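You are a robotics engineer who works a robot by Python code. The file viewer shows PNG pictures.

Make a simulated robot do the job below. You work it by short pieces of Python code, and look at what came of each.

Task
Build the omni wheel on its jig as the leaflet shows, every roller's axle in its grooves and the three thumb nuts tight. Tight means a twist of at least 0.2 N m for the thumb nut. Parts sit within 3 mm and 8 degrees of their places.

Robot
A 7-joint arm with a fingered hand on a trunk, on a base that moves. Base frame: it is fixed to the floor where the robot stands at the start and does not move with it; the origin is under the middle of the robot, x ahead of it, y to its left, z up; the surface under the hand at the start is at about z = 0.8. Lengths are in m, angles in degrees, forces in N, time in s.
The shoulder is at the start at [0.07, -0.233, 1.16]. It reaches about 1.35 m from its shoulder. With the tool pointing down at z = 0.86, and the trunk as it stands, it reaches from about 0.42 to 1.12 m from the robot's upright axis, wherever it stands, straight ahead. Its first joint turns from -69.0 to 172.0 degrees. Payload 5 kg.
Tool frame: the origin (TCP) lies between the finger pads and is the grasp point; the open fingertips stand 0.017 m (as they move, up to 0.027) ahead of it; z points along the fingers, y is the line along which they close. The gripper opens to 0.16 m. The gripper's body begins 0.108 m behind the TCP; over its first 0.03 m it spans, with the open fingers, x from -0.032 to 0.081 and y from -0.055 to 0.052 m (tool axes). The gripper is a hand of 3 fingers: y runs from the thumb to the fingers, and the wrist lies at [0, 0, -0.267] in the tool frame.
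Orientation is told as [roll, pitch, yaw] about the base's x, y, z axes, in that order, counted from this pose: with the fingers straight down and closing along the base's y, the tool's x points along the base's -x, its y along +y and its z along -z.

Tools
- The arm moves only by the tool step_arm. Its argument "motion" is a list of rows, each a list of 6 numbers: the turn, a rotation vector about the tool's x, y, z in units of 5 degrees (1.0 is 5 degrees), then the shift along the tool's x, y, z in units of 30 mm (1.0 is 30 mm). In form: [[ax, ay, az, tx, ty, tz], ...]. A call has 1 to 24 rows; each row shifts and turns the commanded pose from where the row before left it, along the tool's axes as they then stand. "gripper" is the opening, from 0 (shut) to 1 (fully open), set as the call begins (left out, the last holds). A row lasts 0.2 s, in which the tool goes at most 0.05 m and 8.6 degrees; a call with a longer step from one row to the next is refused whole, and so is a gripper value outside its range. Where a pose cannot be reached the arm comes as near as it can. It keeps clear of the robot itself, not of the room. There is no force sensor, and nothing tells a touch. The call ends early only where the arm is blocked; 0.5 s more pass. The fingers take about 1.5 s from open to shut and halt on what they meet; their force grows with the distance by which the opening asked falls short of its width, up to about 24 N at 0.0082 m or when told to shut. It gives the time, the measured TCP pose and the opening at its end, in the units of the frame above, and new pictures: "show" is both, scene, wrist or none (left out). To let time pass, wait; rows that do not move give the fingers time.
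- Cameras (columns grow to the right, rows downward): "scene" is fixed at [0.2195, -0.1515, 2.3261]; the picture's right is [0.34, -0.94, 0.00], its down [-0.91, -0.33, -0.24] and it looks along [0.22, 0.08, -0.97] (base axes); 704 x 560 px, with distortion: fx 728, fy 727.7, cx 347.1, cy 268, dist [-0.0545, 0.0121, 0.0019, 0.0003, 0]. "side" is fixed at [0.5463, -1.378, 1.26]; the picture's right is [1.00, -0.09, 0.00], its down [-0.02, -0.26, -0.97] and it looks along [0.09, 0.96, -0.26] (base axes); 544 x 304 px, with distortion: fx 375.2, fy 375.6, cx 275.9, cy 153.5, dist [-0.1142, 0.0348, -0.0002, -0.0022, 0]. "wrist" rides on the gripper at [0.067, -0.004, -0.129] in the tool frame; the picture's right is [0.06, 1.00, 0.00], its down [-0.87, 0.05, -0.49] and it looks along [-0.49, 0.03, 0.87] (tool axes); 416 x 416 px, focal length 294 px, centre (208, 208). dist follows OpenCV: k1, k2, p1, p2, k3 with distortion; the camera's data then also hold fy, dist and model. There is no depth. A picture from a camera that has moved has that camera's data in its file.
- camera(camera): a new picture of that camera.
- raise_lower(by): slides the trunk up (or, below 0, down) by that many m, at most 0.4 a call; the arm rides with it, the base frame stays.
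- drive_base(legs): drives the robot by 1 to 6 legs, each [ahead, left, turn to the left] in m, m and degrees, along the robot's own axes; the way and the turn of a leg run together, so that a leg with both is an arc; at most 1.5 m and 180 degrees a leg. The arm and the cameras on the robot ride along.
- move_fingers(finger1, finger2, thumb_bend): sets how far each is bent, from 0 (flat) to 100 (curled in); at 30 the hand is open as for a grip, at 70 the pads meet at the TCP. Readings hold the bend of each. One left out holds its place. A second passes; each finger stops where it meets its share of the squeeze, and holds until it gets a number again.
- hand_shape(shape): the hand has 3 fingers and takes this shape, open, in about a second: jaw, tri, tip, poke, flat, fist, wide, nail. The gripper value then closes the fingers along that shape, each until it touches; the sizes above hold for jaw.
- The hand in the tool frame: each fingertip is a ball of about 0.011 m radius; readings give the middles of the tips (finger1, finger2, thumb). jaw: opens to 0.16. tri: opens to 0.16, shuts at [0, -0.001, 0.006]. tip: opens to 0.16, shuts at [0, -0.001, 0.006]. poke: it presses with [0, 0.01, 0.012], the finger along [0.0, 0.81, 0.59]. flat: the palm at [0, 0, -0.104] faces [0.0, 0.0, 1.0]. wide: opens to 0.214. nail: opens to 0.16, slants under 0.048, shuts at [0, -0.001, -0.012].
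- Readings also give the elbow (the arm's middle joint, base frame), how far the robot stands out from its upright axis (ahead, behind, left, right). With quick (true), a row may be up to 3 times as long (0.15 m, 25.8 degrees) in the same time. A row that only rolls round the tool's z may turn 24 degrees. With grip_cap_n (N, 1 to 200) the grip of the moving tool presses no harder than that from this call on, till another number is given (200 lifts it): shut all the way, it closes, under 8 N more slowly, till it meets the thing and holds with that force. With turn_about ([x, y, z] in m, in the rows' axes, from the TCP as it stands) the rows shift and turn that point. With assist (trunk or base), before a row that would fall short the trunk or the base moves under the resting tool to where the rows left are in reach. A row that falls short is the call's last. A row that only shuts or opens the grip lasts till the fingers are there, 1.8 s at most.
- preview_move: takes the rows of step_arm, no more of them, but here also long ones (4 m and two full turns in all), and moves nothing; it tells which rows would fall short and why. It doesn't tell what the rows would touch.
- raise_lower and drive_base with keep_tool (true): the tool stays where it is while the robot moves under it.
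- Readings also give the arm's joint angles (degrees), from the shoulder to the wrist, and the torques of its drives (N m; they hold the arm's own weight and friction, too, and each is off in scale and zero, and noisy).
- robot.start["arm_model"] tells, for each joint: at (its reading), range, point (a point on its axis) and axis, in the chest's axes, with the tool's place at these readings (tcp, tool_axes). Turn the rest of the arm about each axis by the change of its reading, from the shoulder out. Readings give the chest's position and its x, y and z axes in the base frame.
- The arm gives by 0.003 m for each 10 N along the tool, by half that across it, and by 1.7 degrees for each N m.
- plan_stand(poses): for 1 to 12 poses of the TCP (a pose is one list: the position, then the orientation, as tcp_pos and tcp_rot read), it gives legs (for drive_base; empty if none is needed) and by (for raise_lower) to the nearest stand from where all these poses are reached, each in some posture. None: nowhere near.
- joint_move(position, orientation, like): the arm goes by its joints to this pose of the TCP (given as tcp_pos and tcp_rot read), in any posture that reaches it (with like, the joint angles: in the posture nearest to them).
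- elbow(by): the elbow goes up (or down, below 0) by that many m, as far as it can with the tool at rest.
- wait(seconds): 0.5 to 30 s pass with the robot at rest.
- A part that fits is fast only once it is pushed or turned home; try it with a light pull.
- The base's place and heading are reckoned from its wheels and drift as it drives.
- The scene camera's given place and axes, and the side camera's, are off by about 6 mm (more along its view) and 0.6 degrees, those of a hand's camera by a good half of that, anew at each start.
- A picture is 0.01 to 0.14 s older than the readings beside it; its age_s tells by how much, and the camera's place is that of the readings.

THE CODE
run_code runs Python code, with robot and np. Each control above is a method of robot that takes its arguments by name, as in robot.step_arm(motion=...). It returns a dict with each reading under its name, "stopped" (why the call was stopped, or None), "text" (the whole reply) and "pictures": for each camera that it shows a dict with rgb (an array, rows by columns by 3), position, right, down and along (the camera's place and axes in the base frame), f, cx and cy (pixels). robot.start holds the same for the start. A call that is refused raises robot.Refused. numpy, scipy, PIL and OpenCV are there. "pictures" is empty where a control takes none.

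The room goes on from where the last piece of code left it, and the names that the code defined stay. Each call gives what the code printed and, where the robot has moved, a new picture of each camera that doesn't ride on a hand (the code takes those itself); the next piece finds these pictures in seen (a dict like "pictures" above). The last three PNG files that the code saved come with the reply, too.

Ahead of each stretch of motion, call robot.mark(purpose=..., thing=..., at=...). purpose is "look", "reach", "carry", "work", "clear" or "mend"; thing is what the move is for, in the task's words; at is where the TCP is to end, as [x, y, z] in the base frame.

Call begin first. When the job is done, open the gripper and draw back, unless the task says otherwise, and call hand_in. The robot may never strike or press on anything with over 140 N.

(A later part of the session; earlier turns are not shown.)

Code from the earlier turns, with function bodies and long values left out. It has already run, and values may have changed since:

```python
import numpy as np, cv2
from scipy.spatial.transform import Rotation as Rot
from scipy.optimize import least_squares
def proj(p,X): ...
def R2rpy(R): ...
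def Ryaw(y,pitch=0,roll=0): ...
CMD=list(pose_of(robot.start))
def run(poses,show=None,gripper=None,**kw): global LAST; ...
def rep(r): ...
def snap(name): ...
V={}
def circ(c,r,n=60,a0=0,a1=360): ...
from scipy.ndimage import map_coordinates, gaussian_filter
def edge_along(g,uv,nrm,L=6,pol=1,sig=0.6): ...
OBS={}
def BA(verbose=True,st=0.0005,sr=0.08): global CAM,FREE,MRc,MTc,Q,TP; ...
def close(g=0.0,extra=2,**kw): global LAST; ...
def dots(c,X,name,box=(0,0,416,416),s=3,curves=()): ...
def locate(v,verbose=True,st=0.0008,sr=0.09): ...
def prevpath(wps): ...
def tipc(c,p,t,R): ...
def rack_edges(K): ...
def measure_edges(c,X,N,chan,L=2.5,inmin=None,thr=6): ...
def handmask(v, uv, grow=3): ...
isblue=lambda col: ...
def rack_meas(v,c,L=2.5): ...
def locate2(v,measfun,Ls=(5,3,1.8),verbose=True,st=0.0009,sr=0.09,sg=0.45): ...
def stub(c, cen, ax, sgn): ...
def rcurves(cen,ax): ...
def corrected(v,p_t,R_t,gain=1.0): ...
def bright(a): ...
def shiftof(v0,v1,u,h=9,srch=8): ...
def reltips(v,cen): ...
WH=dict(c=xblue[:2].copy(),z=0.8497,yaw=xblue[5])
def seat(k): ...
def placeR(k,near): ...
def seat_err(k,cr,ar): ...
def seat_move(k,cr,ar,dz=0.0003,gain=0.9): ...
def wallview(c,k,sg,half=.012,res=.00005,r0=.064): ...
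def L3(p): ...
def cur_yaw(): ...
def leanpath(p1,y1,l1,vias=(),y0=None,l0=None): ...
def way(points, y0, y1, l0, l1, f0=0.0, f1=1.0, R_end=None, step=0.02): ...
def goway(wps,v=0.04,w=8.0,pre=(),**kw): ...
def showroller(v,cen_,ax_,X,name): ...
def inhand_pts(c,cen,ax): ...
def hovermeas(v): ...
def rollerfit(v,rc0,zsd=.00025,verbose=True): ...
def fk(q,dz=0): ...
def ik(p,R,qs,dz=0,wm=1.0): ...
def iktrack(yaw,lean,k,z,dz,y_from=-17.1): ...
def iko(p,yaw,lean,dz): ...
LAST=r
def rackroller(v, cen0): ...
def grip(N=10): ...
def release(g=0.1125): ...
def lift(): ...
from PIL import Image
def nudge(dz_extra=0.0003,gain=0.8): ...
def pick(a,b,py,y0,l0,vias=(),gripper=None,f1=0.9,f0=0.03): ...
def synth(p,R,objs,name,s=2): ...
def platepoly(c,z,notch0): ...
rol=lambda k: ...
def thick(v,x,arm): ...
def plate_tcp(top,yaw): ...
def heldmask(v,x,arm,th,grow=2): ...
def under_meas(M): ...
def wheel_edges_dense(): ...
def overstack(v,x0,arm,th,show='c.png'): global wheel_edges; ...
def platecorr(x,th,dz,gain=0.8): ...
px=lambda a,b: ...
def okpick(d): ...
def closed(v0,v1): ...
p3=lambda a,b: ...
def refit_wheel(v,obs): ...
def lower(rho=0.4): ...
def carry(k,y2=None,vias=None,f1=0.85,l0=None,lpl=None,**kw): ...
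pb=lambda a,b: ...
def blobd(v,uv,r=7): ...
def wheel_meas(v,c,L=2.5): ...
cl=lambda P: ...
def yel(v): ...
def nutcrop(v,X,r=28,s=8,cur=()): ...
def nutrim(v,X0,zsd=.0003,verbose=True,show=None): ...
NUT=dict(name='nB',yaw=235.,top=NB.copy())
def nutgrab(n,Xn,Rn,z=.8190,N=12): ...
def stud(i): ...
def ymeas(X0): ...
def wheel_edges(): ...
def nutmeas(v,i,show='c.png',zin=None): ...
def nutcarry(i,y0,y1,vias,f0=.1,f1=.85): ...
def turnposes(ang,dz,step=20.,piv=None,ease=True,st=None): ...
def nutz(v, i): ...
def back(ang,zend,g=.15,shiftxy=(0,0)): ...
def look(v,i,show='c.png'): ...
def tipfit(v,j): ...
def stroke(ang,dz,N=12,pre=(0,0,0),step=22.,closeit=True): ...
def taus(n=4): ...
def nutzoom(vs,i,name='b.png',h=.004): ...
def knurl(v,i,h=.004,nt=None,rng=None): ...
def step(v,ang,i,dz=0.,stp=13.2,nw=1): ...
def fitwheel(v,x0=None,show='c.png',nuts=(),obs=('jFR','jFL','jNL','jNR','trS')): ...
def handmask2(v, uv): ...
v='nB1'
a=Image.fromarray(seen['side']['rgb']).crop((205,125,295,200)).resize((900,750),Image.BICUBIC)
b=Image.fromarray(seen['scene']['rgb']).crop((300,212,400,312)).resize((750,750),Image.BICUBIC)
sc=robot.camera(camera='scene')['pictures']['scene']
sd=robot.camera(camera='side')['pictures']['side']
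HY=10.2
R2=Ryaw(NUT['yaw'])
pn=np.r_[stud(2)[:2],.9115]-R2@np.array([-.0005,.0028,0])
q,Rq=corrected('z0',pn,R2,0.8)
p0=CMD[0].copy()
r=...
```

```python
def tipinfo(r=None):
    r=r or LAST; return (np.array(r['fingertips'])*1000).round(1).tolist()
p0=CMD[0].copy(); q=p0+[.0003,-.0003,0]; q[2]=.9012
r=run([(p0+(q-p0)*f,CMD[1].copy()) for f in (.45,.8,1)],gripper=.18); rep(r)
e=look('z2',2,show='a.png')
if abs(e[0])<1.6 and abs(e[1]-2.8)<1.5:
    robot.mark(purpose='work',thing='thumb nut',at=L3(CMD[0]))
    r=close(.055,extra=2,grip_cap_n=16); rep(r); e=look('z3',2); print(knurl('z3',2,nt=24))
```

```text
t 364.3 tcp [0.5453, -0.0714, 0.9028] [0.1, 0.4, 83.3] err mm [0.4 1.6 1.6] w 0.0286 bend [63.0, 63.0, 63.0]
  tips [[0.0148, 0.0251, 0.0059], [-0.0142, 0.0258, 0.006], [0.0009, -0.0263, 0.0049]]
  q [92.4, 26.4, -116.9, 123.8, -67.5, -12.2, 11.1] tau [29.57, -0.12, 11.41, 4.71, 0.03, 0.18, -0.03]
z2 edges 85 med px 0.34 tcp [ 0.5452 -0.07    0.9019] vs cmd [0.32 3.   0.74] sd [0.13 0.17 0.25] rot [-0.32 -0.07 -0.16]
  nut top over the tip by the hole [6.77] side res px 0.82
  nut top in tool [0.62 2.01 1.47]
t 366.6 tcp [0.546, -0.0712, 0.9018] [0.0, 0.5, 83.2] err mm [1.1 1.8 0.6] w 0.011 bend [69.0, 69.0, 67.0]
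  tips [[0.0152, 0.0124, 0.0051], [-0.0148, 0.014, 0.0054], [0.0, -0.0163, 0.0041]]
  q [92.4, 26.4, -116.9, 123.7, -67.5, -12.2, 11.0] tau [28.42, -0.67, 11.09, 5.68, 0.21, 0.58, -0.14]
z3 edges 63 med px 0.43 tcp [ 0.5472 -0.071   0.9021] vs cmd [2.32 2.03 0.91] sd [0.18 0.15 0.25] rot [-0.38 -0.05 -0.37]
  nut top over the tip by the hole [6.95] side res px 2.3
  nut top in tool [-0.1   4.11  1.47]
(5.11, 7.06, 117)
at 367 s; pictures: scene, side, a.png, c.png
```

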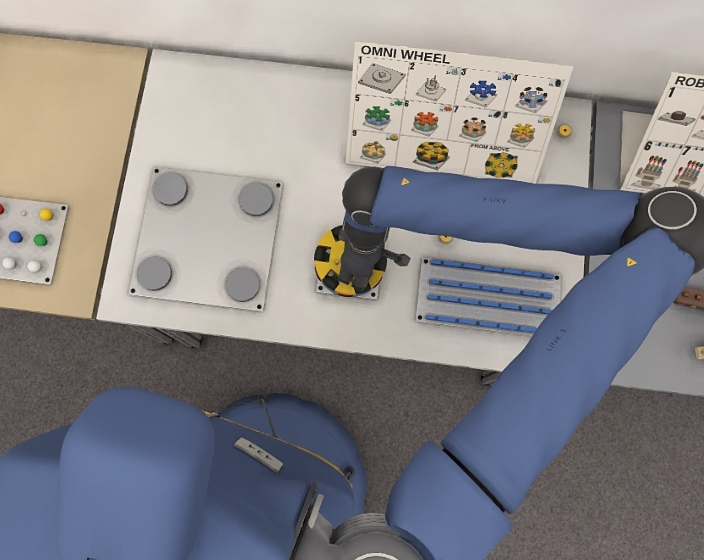

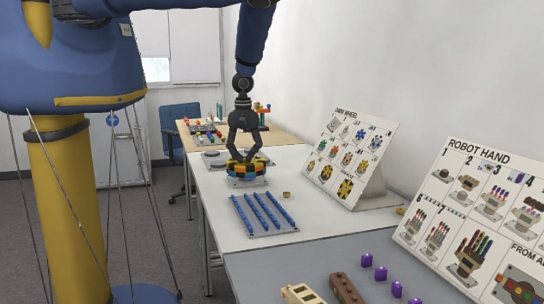

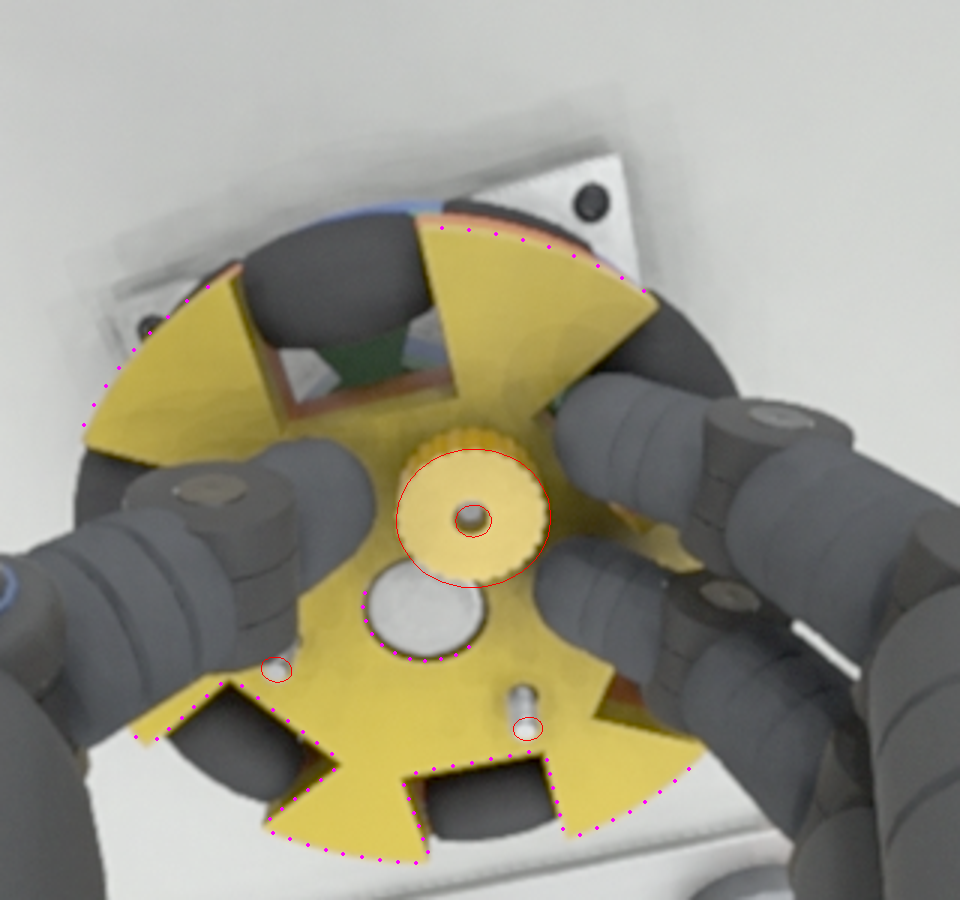

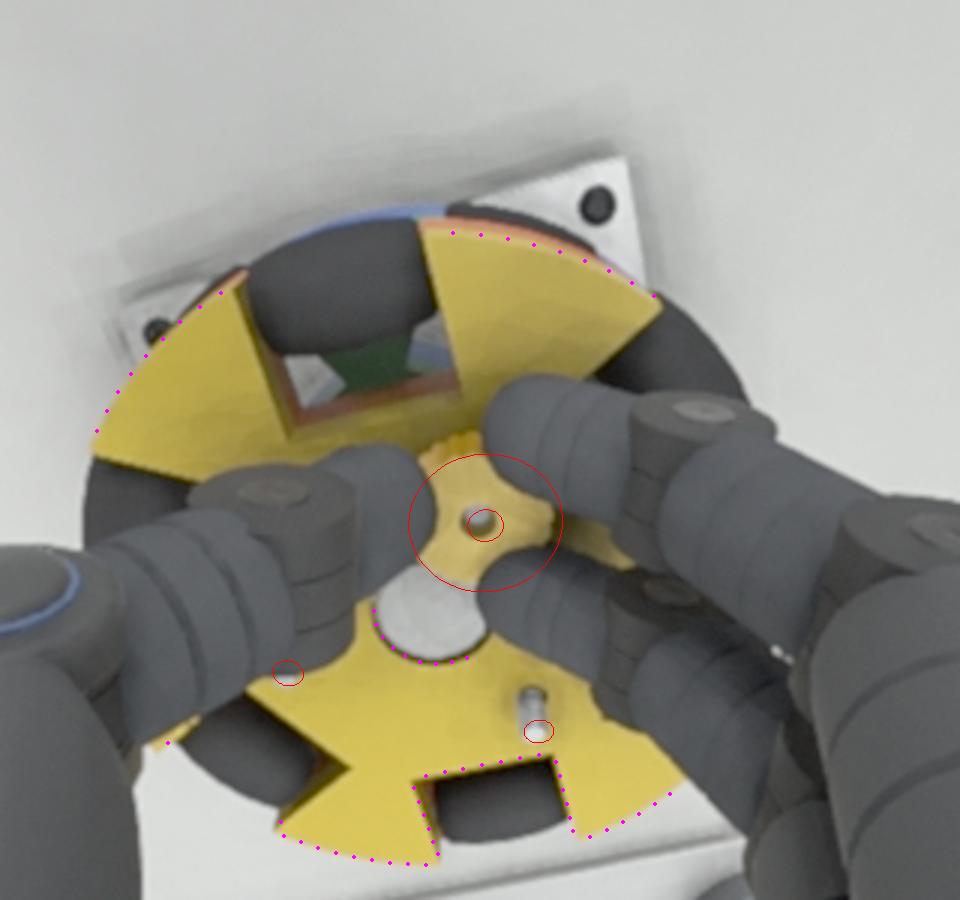

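```python
NUT['ax']=np.array([-.0001,.003,0])
robot.mark(purpose='work',thing='thumb nut',at=L3(CMD[0]))
for k in range(3):
    t_=step('y%d'%k,-22,2,stp=11,nw=2)
    if min(LAST['fingertips'][0][1],LAST['fingertips'][1][1])<.009: break
rep(LAST)
ims=[np.array(Image.fromarray(bright(V[v]['rgb'])[140:245,170:275]).resize((525,525),Image.BICUBIC)) for v in ('z3','y0','y1','y2') if v in V]
Image.fromarray(np.vstack([np.hstack(ims[:2]),np.hstack(ims[2:])])).save('a.png')
```

```text
y0 yaw 61.5 tau7 [0.14, -0.08, 0.19] knurl (11.69, 8.66, 143) tcp z 0.9027 wheel rot [0.03 0.36 0.2 ] tips [[14.7, 13.1, 6.1], [-15.1, 17.4, 5.7], [0.6, -15.7, 4.7]]
y1 yaw 39.5 tau7 [-0.43, -0.27, -0.04] knurl (1.12, 8.72, 195) tcp z 0.9024 wheel rot [0.19 0.49 2.72] tips [[15.3, 12.0, 6.1], [-15.6, 15.9, 7.2], [-1.0, -17.2, 4.9]]
y2 yaw 17.5 tau7 [0.01, 0.14, -0.13] knurl (1.42, 6.77, 165) tcp z 0.9032 wheel rot [0.03 0.16 2.79] tips [[15.5, 11.7, 6.0], [-15.5, 14.3, 6.1], [-0.2, -15.5, 4.2]]
t 374.2 tcp [0.5432, -0.0727, 0.9022] [0.0, 0.1, 17.5] err mm [0.5 2.8 1. ] w 0.0073 bend [69.0, 68.0, 68.0]
  tips [[0.0155, 0.0117, 0.006], [-0.0155, 0.0143, 0.0061], [-0.0002, -0.0155, 0.0042]]
  q [90.3, 28.0, -113.5, 124.4, -70.5, -12.9, 76.7] tau [29.63, -0.39, 12.17, 5.16, 0.54, 0.2, 0.01]
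at 376 s; pictures: scene, side, a.png
```

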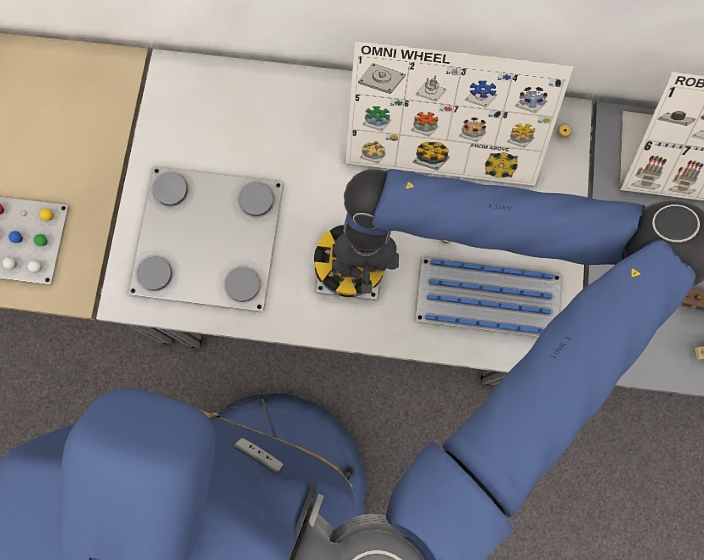

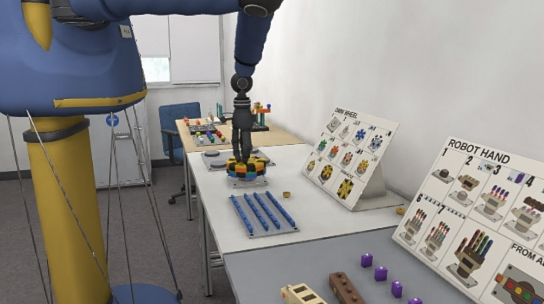

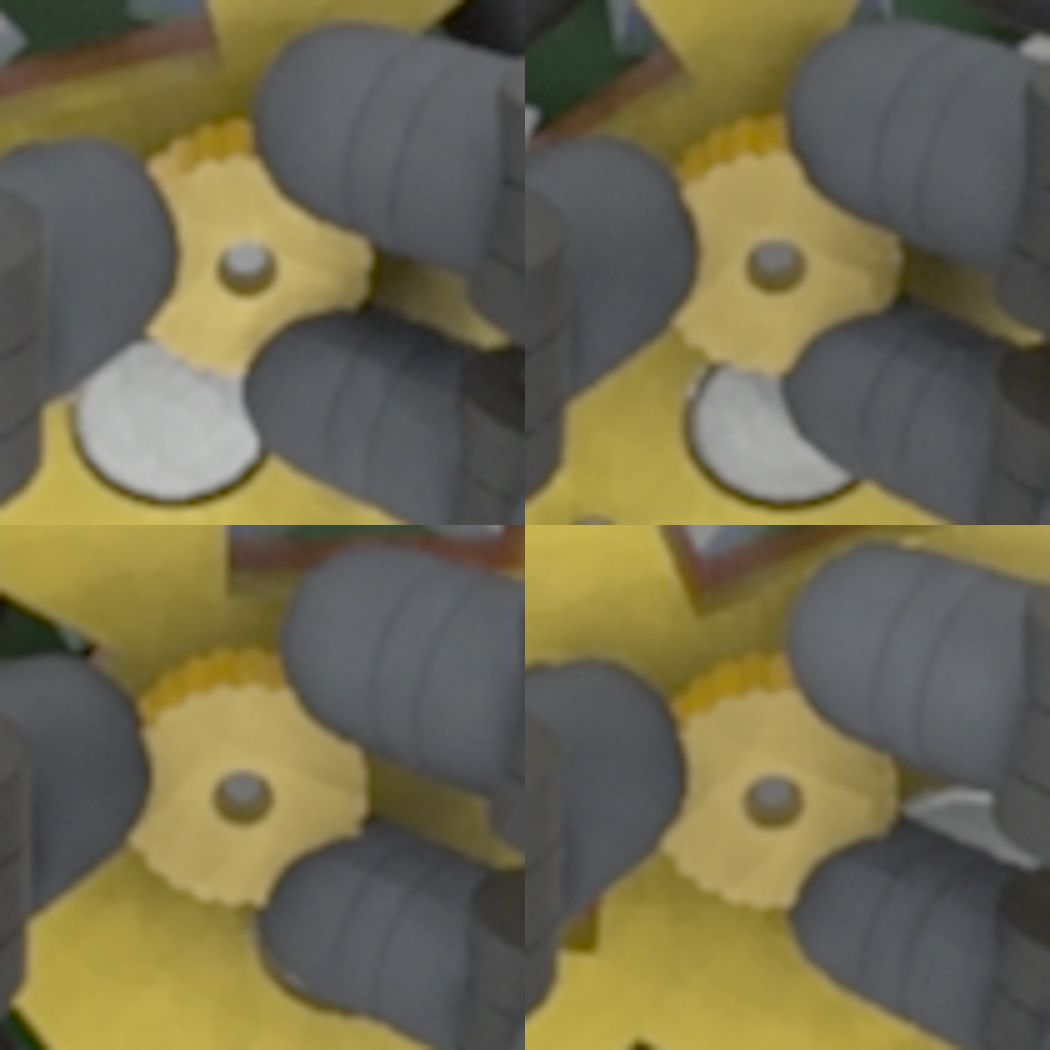

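```python
ims=[]
for k in range(6):
    r=robot.wait(seconds=.5); snap('x%d'%k); print(r['time_s'],r['grip_width'],r['bend'],tipinfo(r),r['joint torques'][4:],r['tcp_pos'],r['tcp_rot'])
    ims.append(np.array(Image.fromarray(bright(V['x%d'%k]['rgb'])[140:245,170:275]).resize((420,420),Image.BICUBIC)))
Image.fromarray(np.vstack([np.hstack(ims[:3]),np.hstack(ims[3:])])).save('a.png')
Image.fromarray(np.hstack([np.array(Image.fromarray(bright(V[v]['rgb'])).resize((832,832),Image.BICUBIC)) for v in('z3','x5')])).save('b.png')
```

```text
376.2 0.0073 [68.0, 67.0, 68.0] [[14.6, 15.5, 5.3], [-15.0, 16.5, 7.8], [-0.5, -17.3, 6.3]] [0.2, 0.37, -0.06] [0.5435, -0.0724, 0.9022] [0.0, 0.1, 17.5]
376.8 0.0064 [68.0, 67.0, 69.0] [[14.3, 13.9, 6.7], [-15.0, 16.5, 7.8], [-0.2, -16.1, 5.9]] [0.3, 0.27, -0.07] [0.5433, -0.0726, 0.9023] [0.0, 0.1, 17.5]
377.3 0.0069 [68.0, 67.0, 69.0] [[14.3, 13.9, 6.7], [-15.0, 16.5, 7.8], [-0.2, -17.7, 5.3]] [0.19, 0.24, -0.12] [0.5434, -0.0725, 0.9021] [0.0, 0.1, 17.5]
377.8 0.0071 [68.0, 67.0, 68.0] [[15.0, 13.4, 6.6], [-15.0, 16.5, 7.8], [0.4, -15.8, 5.0]] [0.29, 0.08, -0.13] [0.5432, -0.0727, 0.902] [0.0, 0.2, 17.5]
378.3 0.0072 [68.0, 67.0, 68.0] [[15.0, 13.4, 6.6], [-15.0, 16.5, 7.8], [0.4, -15.8, 5.0]] [0.53, 0.19, -0.12] [0.5433, -0.0726, 0.9017] [0.0, 0.2, 17.5]
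378.9 0.0071 [69.0, 67.0, 68.0] [[14.7, 12.8, 6.5], [-15.0, 16.5, 7.8], [0.4, -15.8, 5.0]] [0.28, 0.21, 0.02] [0.5433, -0.0726, 0.9017] [0.0, 0.2, 17.5]
at 379 s; pictures: scene, side, a.png, b.png
```

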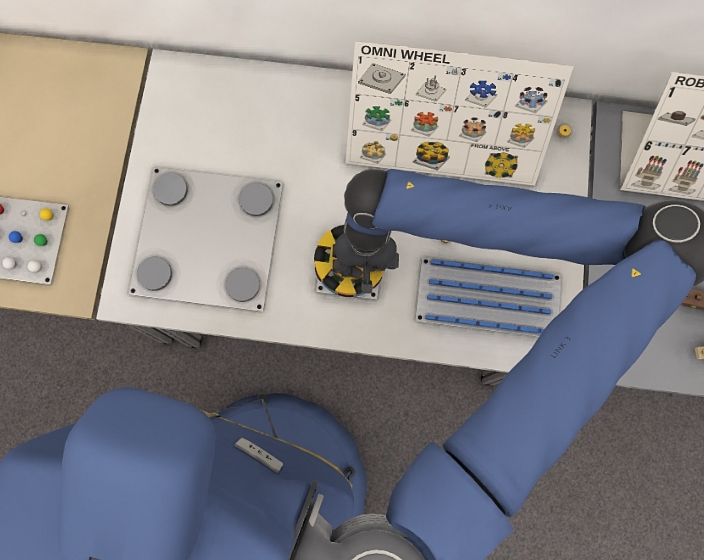

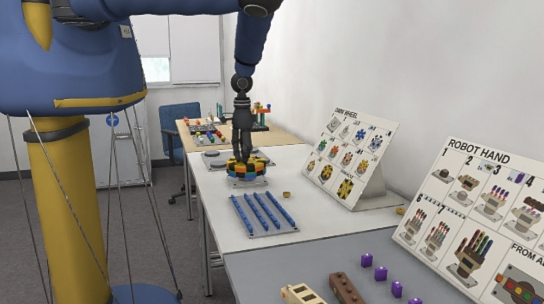

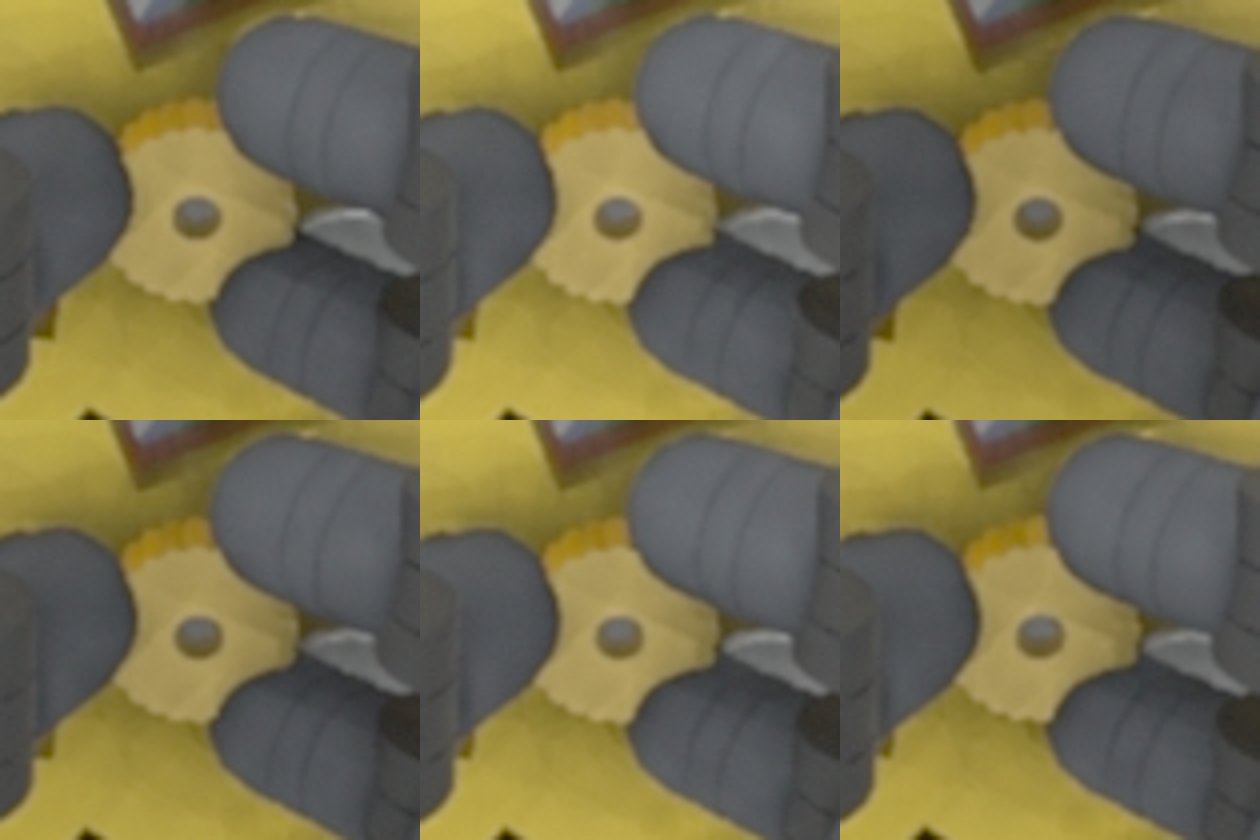

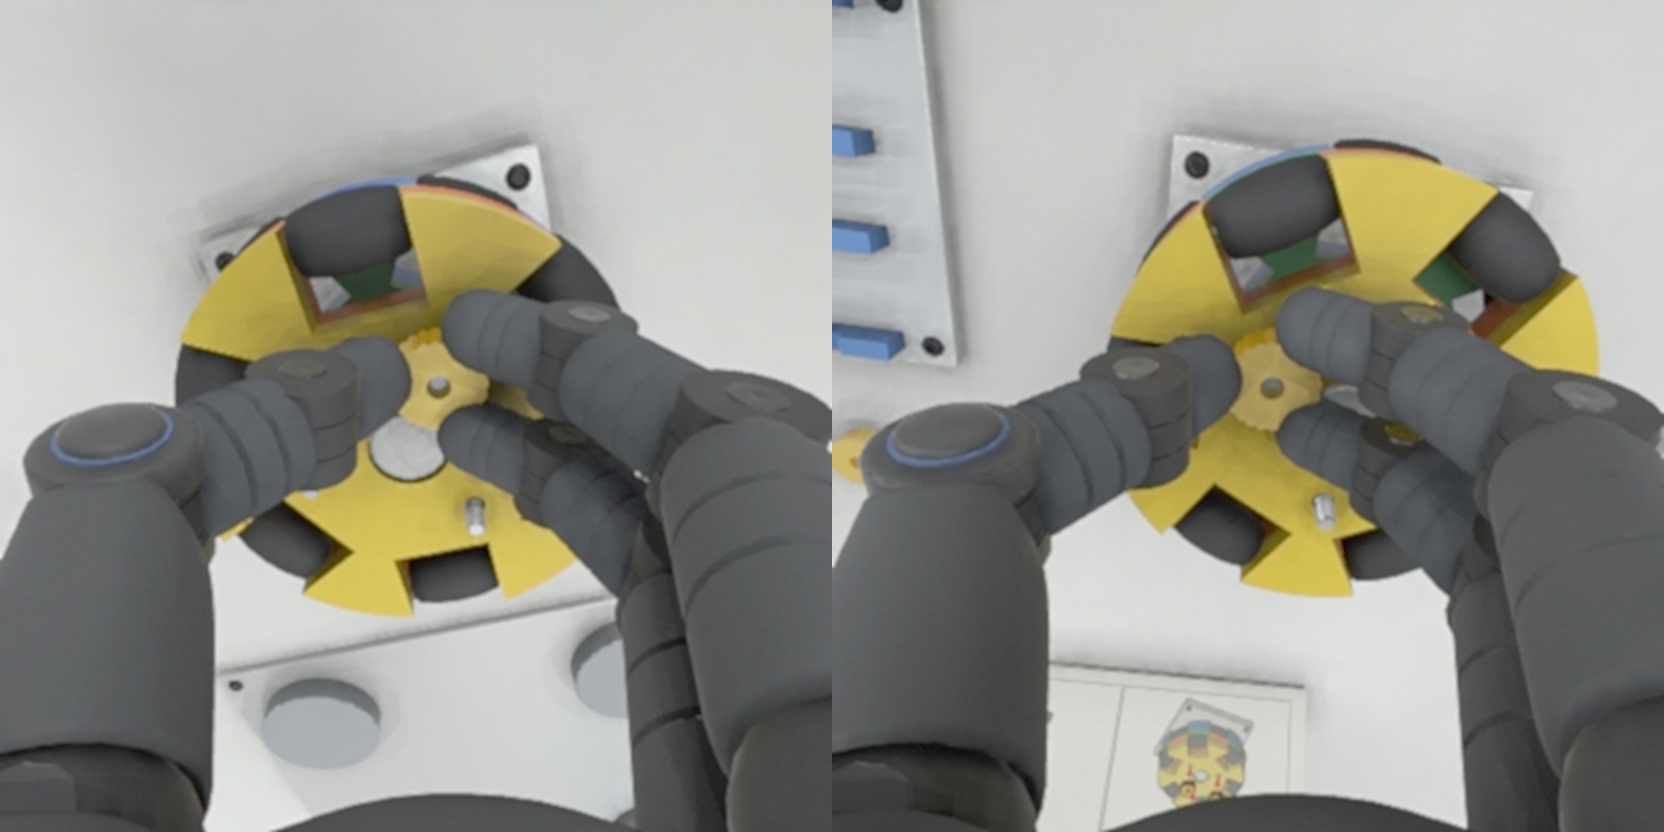

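```python
def step2(v,ang,i,dz=0.,stp=8.,**kw):
    pw=turnposes(ang,dz,stp,ease=False); r=run(pw,**kw); NUT['yaw']+=ang
    snap(v); locate(v,False); locate2(v,ymeas(stud(i)+[0,0,.006]),verbose=False); t,R=TP[v]
    rot=Rot.from_matrix(R@V[v]['cmd'][1].T).as_rotvec(degrees=True)
    print(v,'t',r['time_s'],'yaw',round(NUT['yaw'],1),r['tcp_rot'][2],'tau567',r['joint torques'][4:],'knurl',knurl(v,i,nt=24),'z',t[2].round(4),'wheel',(-rot).round(2),'w',r['grip_width'],'tips y',[a[1] for a in tipinfo(r)]); return r
for v in ('x0','x1','x2','x3','x4','x5'):
    locate(v,False); locate2(v,ymeas(stud(2)+[0,0,.006]),verbose=False); print(v,knurl(v,2,nt=24))
for k in range(4): step2('w%d'%k,-5,2)
def strip(vs,name='a.png',n=3,s=420):
    ims=[np.array(Image.fromarray(bright(V[v]['rgb'])[140:245,170:275]).resize((s,s),Image.BICUBIC)) for v in vs]
    while len(ims)%n: ims.append(ims[0]*0)
    Image.fromarray(np.vstack([np.hstack(ims[j:j+n]) for j in range(0,len(ims),n)])).save(name)
strip(['x5','w0','w1','w2','w3'])
```

```text
x0 (9.75, 7.08, 170)
x1 (9.05, 7.99, 163)
x2 (9.32, 6.5, 156)
x3 (9.18, 5.52, 156)
x4 (9.53, 6.54, 149)
x5 (9.66, 7.03, 147)
w0 t 379.5 yaw 12.5 12.6 tau567 [0.14, 0.26, -0.02] knurl (7.08, 6.48, 141) z 0.9035 wheel [-0.17  0.05  0.33] w 0.0072 tips y [12.8, 16.5, -15.8]
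w1 t 380.1 yaw 7.5 7.3 tau567 [0.1, 0.13, -0.11] knurl (8.11, 7.52, 152) z 0.9035 wheel [0.05 0.1  1.05] w 0.008 tips y [14.8, 17.5, -15.8]
w2 t 380.8 yaw 2.5 2.4 tau567 [0.09, 0.18, 0.02] knurl (8.17, 7.48, 140) z 0.9039 wheel [-0.03  0.09  0.63] w 0.0072 tips y [14.8, 15.8, -15.8]
w3 t 381.5 yaw -2.5 -2.3 tau567 [0.54, -0.06, 0.02] knurl (9.13, 5.75, 146) z 0.9034 wheel [-0.2  -0.02  0.57] w 0.0077 tips y [14.8, 15.8, -15.8]
at 382 s; pictures: scene, side, a.png
```

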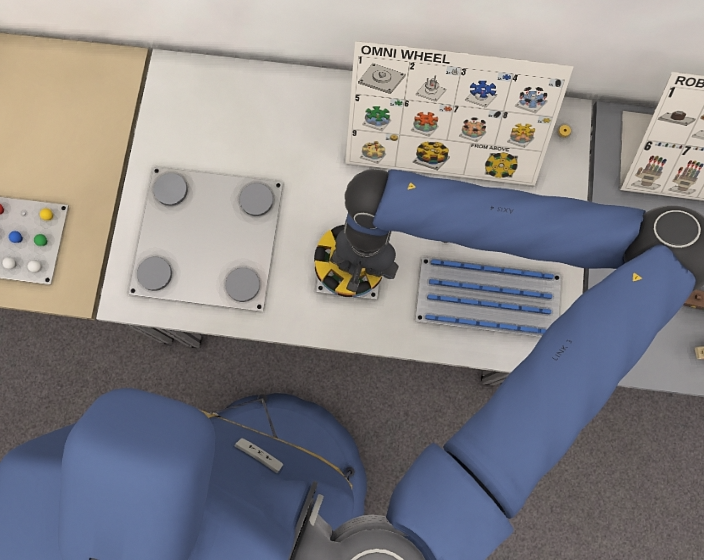

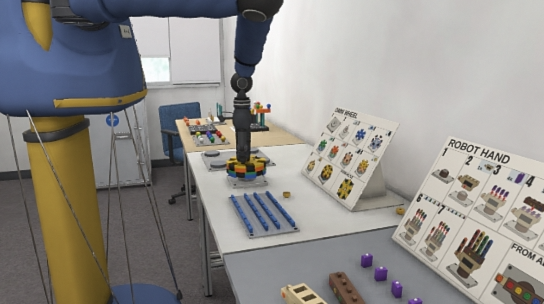

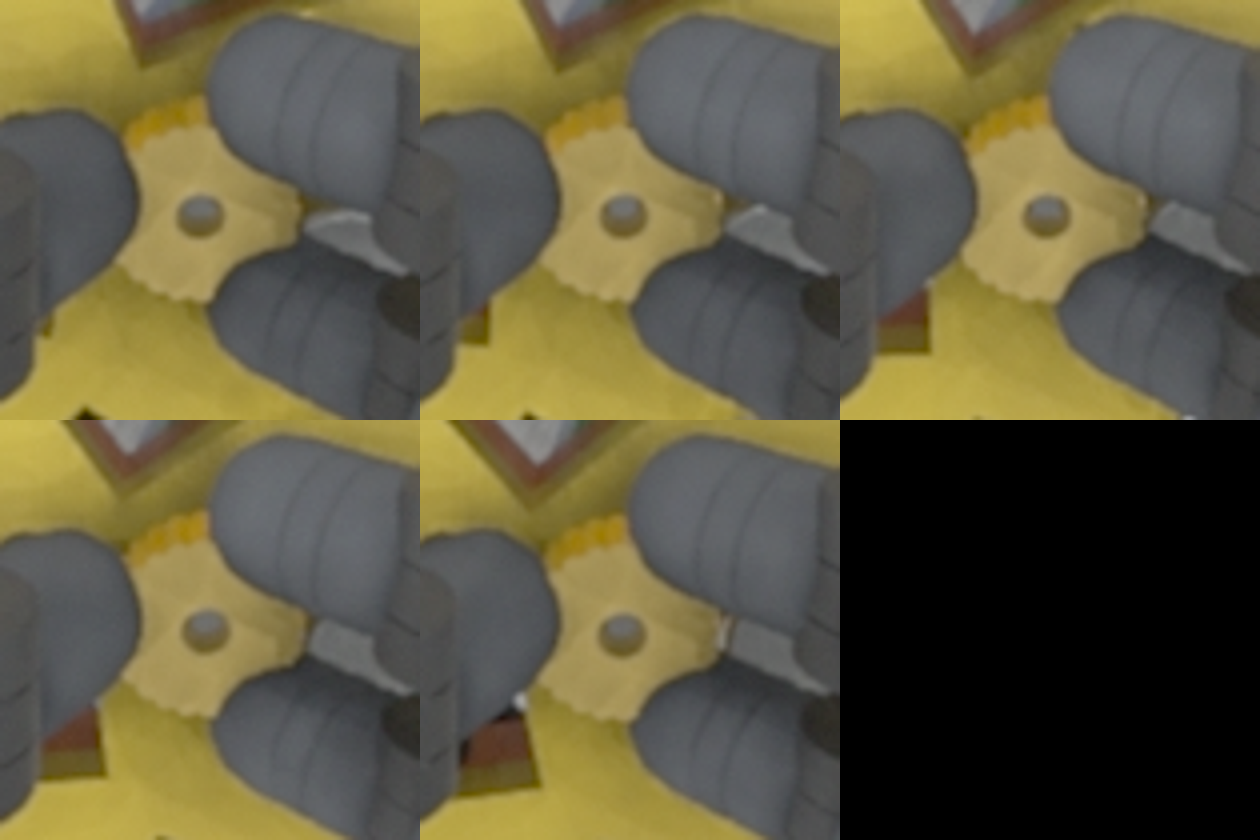

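```python
def holefit(v,i,h=.005):
    c=CAM[v]; a=V[v]['rgb'].astype(float); ch=(a[:,:,0]+a[:,:,1])/2-a[:,:,2]; u=proj(c,stud(i)+[0,0,h])[0]
    th=np.radians(np.arange(0,360,15)); dirs=np.c_[np.cos(th),np.sin(th)*.9]; rr=5.6
    for it in range(4):
        e,st=edge_along(ch,u+dirs*rr,dirs/np.linalg.norm(dirs,axis=1)[:,None],L=3 if it==0 else 2.,pol=1,sig=.4); u=e.mean(0); rr=np.mean(np.linalg.norm((e-u)/[1,.9],axis=1))
    ys,xs=np.mgrid[-7:7.1:.5,-7:7.1:.5]; b=map_coordinates(a[:,:,2],[ys+u[1],xs+u[0]],order=3); m=xs**2+(ys/.9)**2<rr**2
    w=np.clip(b-(np.percentile(b[m],15)+b[m].max())/2,0,None)*m; s=np.array([(w*xs).sum(),(w*ys).sum()])/w.sum()
    return u,rr,s
vs=['z1','z2','z3','y0','y1','y2','x0','x5','w0','w1','w2','w3']; U={}
for v in vs:
    U[v]=holefit(v,2); print(v,U[v][0].round(2),round(U[v][1],2),U[v][2].round(2))
s=least_squares(lambda X:np.concatenate([proj(CAM[v],X)[0]-U[v][0] for v in vs]),stud(2)+[0,0,.005],x_scale=.001); print('hole centre rel tip',((s.x-stud(2))*1000).round(2),s.fun.round(1))
print([k for k in V if k.startswith('nB') or k.startswith('n')])
ims=[]
for v in ('z1','z2','y1','w3'):
    u=U[v][0]; M=np.array([[16,0,208-16*u[0]],[0,16,208-16*u[1]]]); import cv2
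    ims.append(cv2.warpAffine(bright(V[v]['rgb']),M,(416,416),flags=cv2.INTER_CUBIC))
ims2=[]
for v,j in (('z1',1),('z2',1),('y1',0),('x5',0)):
    u=proj(CAM[v],stud(j)-[0,0,.004])[0]; M=np.array([[12,0,208-12*u[0]],[0,12,208-12*u[1]]]); im=cv2.warpAffine(bright(V[v]['rgb']),M,(416,416),flags=cv2.INTER_CUBIC)
    for z,r_ in ((0,.003),(-.011,.0035)):
        P=proj(CAM[v],circ(stud(j)+[0,0,z],r_))@M[:,:2].T+M[:,2]; cv2.polylines(im,[P.astype(np.int32)],True,(255,0,0),1)
    ims2.append(im)
Image.fromarray(np.vstack([np.hstack(ims),np.hstack(ims2)])).save('a.png')
```

```text
z1 [216.23 183.62] 5.61 [-0.27 -2.29]
z2 [216.48 192.06] 5.81 [-0.22 -2.32]
z3 [219.1  193.36] 5.9 [-0.4  -2.48]
y0 [219.65 192.97] 5.93 [-0.09 -2.48]
y1 [218.05 194.23] 5.91 [-0.05 -2.44]
y2 [219.23 195.15] 5.88 [-0.09 -2.47]
x0 [218.67 194.1 ] 5.89 [ 0.33 -2.39]
x5 [219.53 193.7 ] 5.95 [-0.03 -2.53]
w0 [220.43 193.76] 5.94 [-0.07 -2.69]
w1 [221.22 193.82] 5.91 [-0.15 -2.53]
w2 [220.96 192.56] 5.98 [ 0.08 -2.65]
w3 [220.04 193.55] 5.93 [-0.07 -2.6 ]
hole centre rel tip [0.39 0.57 3.81] [-0.2 -0.1  0.  -0.3  1.3 -0.3 -0.8  0.4 -0.1 -0.4  0.  -0.1 -0.1  0.2 -0.3  0.4  0.1  0.1  0.3 -0.1  0.3  0.1  0.4  0. ]
['nBa', 'nBb', 'nBc', 'nBd', 'nBe', 'nBf', 'nBg', 'nBh', 'nBi', 'nBj', 'nBk', 'nBl', 'nBm', 'nBn', 'nBo', 'nBp', 'nBq', 'nBr', 'nBs', 'nBt', 'nBu', 'nBv', 'nBw', 'nBx', 'nBy', 'nBz', 'nB1']
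at 382 s; pictures: a.png
```

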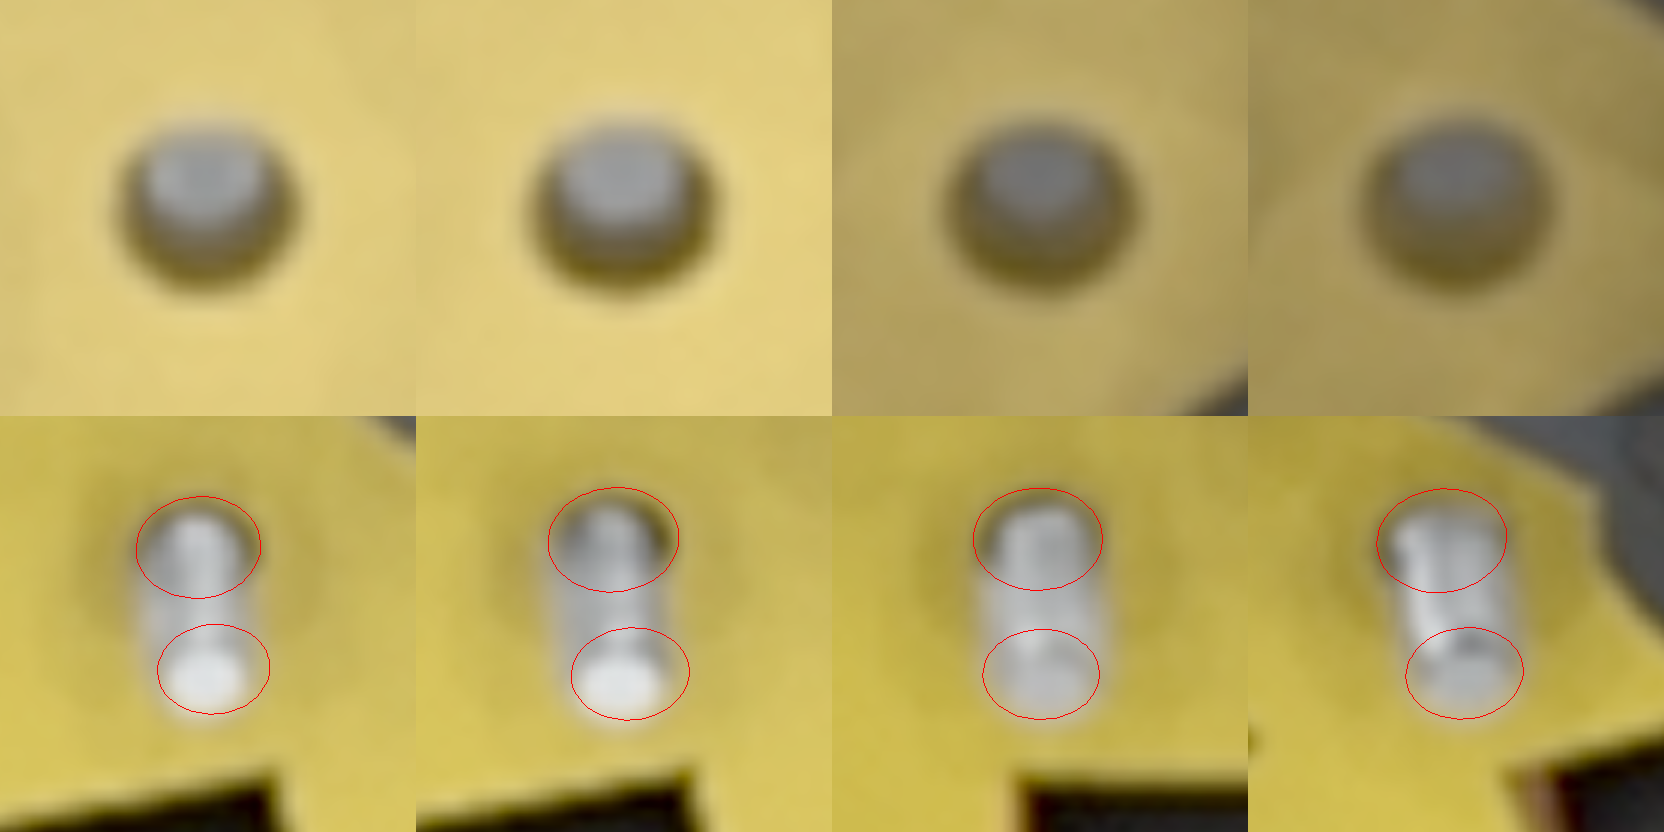

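```python
vs=['nBd','nBe','nBf','nBg','nBh','nBi','nBj','nBk','nBl','nBm','nBn','nBo','nBp','nBq','nBr','nBs','nBt','nBu','nBv','nBw','nBx','z2','z3','y0','y1','y2','x5','w3']
print(V['nBk'].keys())
ims=[]
old=HY
for v in vs:
    HY=14.5 if v.startswith('nB') else 10.2
    try:
        u,rr,s=holefit(v,2,.005); U[v]=(u,rr,s); t,R=TP[v]; c=CAM[v]
        s2=least_squares(lambda h:proj(c,stud(2)+[0,0,h[0]*1e-3])[0]-u,[6.])
        print(v,'yaw',R2rpy(R)[2].round(0),'z',t[2].round(4),'cmd z',V[v]['cmd'][0][2].round(4),'u',u.round(1),'r',round(rr,2),'spot',s.round(2),'h',s2.x.round(2),np.linalg.norm(s2.fun).round(1))
        M=np.array([[6,0,110-6*u[0]],[0,6,110-6*u[1]]]); im=cv2.warpAffine(bright(V[v]['rgb']),M,(220,220),flags=cv2.INTER_CUBIC); cv2.putText(im,v,(2,14),0,.5,(255,0,0),1); ims.append(im)
    except Exception as e: print(v,e)
HY=old
while len(ims)%7: ims.append(ims[0]*0)
Image.fromarray(np.vstack([np.hstack(ims[j:j+7]) for j in range(0,len(ims),7)])).save('a.png')
```

```text
dict_keys(['position', 'right', 'down', 'along', 'f', 'cx', 'cy', 'age_s', 'rgb', 'tcp_pos', 'tcp_rot', 'fingertips', 'grip_width', 'joint angles', 'cmd'])
nBd yaw -105.0 z 0.9173 cmd z 0.9169 u [219.3 186.3] r 6.15 spot [-0.13 -1.08] h [7.02] 0.6
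nBe yaw -105.0 z 0.9141 cmd z 0.9137 u [218.2 187.4] r 5.46 spot [-0.22 -1.54] h [8.47] 0.8
nBf yaw -105.0 z 0.9092 cmd z 0.9085 u [218.7 191.9] r 5.55 spot [-0.29 -3.95] h [9.29] 0.2
nBg yaw -105.0 z 0.9065 cmd z 0.906 u [218.1 192.6] r 5.94 spot [-0.41 -4.42] h [7.85] 0.6
nBh yaw -105.0 z 0.9061 cmd z 0.9038 u [217.5 192.8] r 5.94 spot [-0.4  -4.38] h [7.79] 0.6
nBi yaw -65.0 z 0.904 cmd z 0.9026 u [218.4 193.9] r 5.93 spot [ 0.13 -1.94] h [6.88] 0.4
nBj yaw -103.0 z 0.9026 cmd z 0.9033 u [216.3 194. ] r 5.98 spot [-0.92 -3.02] h [7.05] 0.9
nBk yaw -64.0 z 0.902 cmd z 0.9027 u [218.6 194.4] r 6.07 spot [-1.51 -3.41] h [7.32] 0.1
nBl yaw -104.0 z 0.9032 cmd z 0.9037 u [215.2 192. ] r 5.96 spot [-1.02 -2.75] h [6.08] 0.8
nBm yaw -64.0 z 0.9021 cmd z 0.9029 u [217.1 193.4] r 6.0 spot [ 3.23 -3.84] h [6.02] 0.1
nBn yaw -103.0 z 0.9042 cmd z 0.9037 u [215.2 193.5] r 5.73 spot [-0.56 -2.66] h [5.5] 0.8
nBo yaw -65.0 z 0.9023 cmd z 0.9026 u [218.  191.8] r 5.92 spot [ 2.22 -1.88] h [4.91] 0.5
nBp yaw -103.0 z 0.9027 cmd z 0.9028 u [217.1 190.9] r 5.89 spot [-0.04 -2.77] h [4.44] 0.4
nBq yaw -1.0 z 0.9026 cmd z 0.9023 u [221.  191.7] r 5.98 spot [ 0.15 -2.71] h [2.03] 0.4
nBr yaw -67.0 z 0.9023 cmd z 0.9022 u [222.5 194.7] r 6.06 spot [-0.36 -2.75] h [4.6] 0.4
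nBs yaw -104.0 z 0.9045 cmd z 0.9032 u [217.4 190.1] r 5.79 spot [ 0.17 -2.4 ] h [4.01] 0.4
nBt yaw -104.0 z 0.9026 cmd z 0.8992 u [218.1 192.6] r 5.81 spot [-0.21 -2.43] h [3.95] 0.4
nBu yaw -104.0 z 0.9033 cmd z 0.8992 u [218.4 191.9] r 5.74 spot [ 0.18 -2.51] h [3.9] 0.5
nBv yaw -111.0 z 0.9024 cmd z 0.9004 u [219.  193.1] r 5.89 spot [-0.19 -2.46] h [3.23] 0.8
nBw yaw -118.0 z 0.9023 cmd z 0.9004 u [218.1 193.4] r 5.91 spot [-0.19 -2.52] h [2.86] 0.8
nBx yaw -170.0 z 0.9031 cmd z 0.9009 u [221.  194.3] r 5.71 spot [-0.08 -2.76] h [3.41] 0.5
z2 yaw 83.0 z 0.9019 cmd z 0.9012 u [216.5 192.1] r 5.81 spot [-0.22 -2.32] h [5.32] 0.8
z3 yaw 83.0 z 0.9021 cmd z 0.9012 u [219.1 193.4] r 5.9 spot [-0.4  -2.48] h [5.13] 2.1
y0 yaw 61.0 z 0.9027 cmd z 0.9012 u [219.6 193. ] r 5.93 spot [-0.09 -2.48] h [4.77] 0.5
y1 yaw 37.0 z 0.9024 cmd z 0.9012 u [218.1 194.2] r 5.91 spot [-0.05 -2.44] h [5.58] 0.4
y2 yaw 15.0 z 0.9032 cmd z 0.9012 u [219.2 195.2] r 5.88 spot [-0.09 -2.47] h [4.99] 0.7
x5 yaw 16.0 z 0.9034 cmd z 0.9012 u [219.5 193.7] r 5.95 spot [-0.03 -2.53] h [4.53] 1.0
w3 yaw -3.0 z 0.9034 cmd z 0.9012 u [220.  193.5] r 5.93 spot [-0.07 -2.6 ] h [4.61] 0.6
at 382 s; pictures: a.png
```

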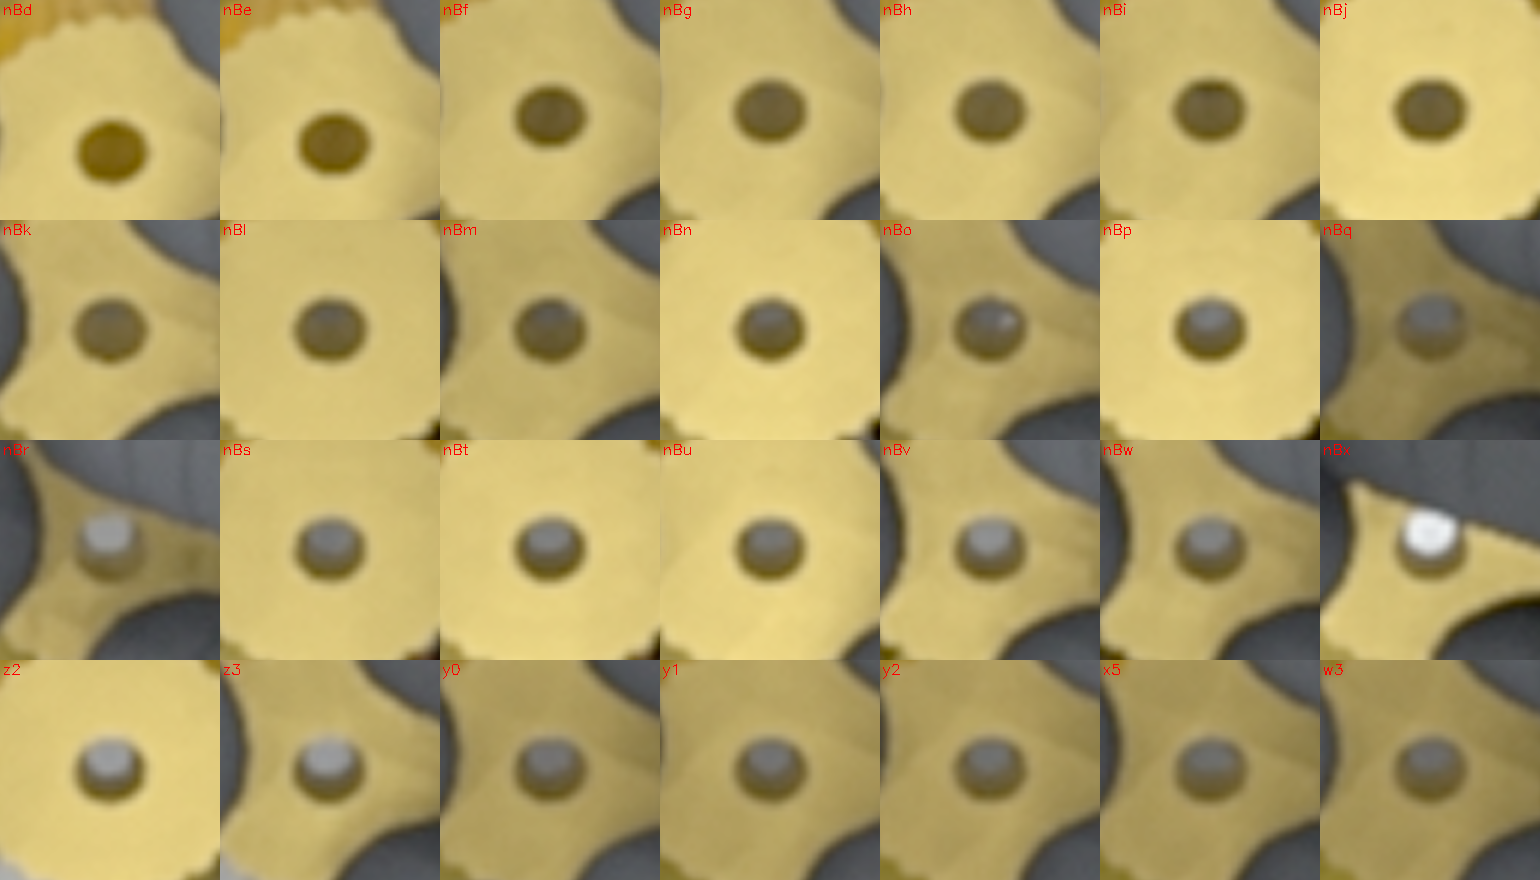

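```python
def step2(v,ang,i,dz=0.,stp=10.,**kw):
    pw=turnposes(ang,dz,stp,ease=False); r=run(pw,**kw); NUT['yaw']+=ang
    snap(v); locate(v,False); locate2(v,ymeas(stud(i)+[0,0,.006]),verbose=False); t,R=TP[v]
    rot=Rot.from_matrix(R@V[v]['cmd'][1].T).as_rotvec(degrees=True); u,rr,s=holefit(v,i)
    print(v,'t',r['time_s'],'yaw',round(NUT['yaw'],1),'j7',r['joint angles'][6],'tau567',r['joint torques'][4:],'kn',knurl(v,i,nt=24)[:2],'z',t[2].round(4),'wh',(-rot).round(1),'w',r['grip_width'],'y',[a[1] for a in tipinfo(r)],'u',u.round(1),'spot',s[1].round(2)); return r
for k in range(6):
    r=step2('v%d'%k,-10,2)
    if abs(r['joint torques'][6])>.22: break
strip(['v%d'%j for j in range(k+1)])
```

```text
v0 t 383.1 yaw -12.5 j7 106.8 tau567 [0.02, 0.35, -0.07] kn (11.87, 7.33) z 0.9033 wh [0.1 0.1 0.3] w 0.0084 y [14.7, 15.8, -17.2] u [220.1 193.3] spot -2.58
v1 t 383.9 yaw -22.5 j7 117.7 tau567 [-0.35, -0.64, 0.06] kn (2.85, 7.64) z 0.9032 wh [0.2 0.3 0.3] w 0.01 y [13.0, 17.7, -17.2] u [221.  195.1] spot -2.53
v2 t 385.2 yaw -32.5 j7 127.4 tau567 [0.06, 0.36, 0.12] kn (6.63, 8.23) z 0.9034 wh [0.  0.3 2. ] w 0.0103 y [13.0, 20.1, -17.2] u [220.5 195.9] spot -2.61
v3 t 387.0 yaw -42.5 j7 137.7 tau567 [0.01, 0.18, -0.16] kn (5.49, 7.36) z 0.9036 wh [-0.   0.2  0.2] w 0.008 y [13.0, 18.6, -15.5] u [222.9 195.2] spot -2.33
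v4 t 387.7 yaw -52.5 j7 148.0 tau567 [-0.22, 0.37, -0.12] kn (14.83, 14.69) z 0.9039 wh [-0.1  0.4  2.9] w 0.0083 y [11.7, 18.7, -15.1] u [222.5 194.8] spot -2.59
v5 t 390.3 yaw -62.5 j7 158.3 tau567 [0.57, 1.08, -0.04] kn (2.07, 13.58) z 0.9033 wh [0.2 0.2 3. ] w 0.0102 y [17.7, 16.1, -18.0] u [222.  191.7] spot -2.56
at 390 s; pictures: scene, side, a.png
```

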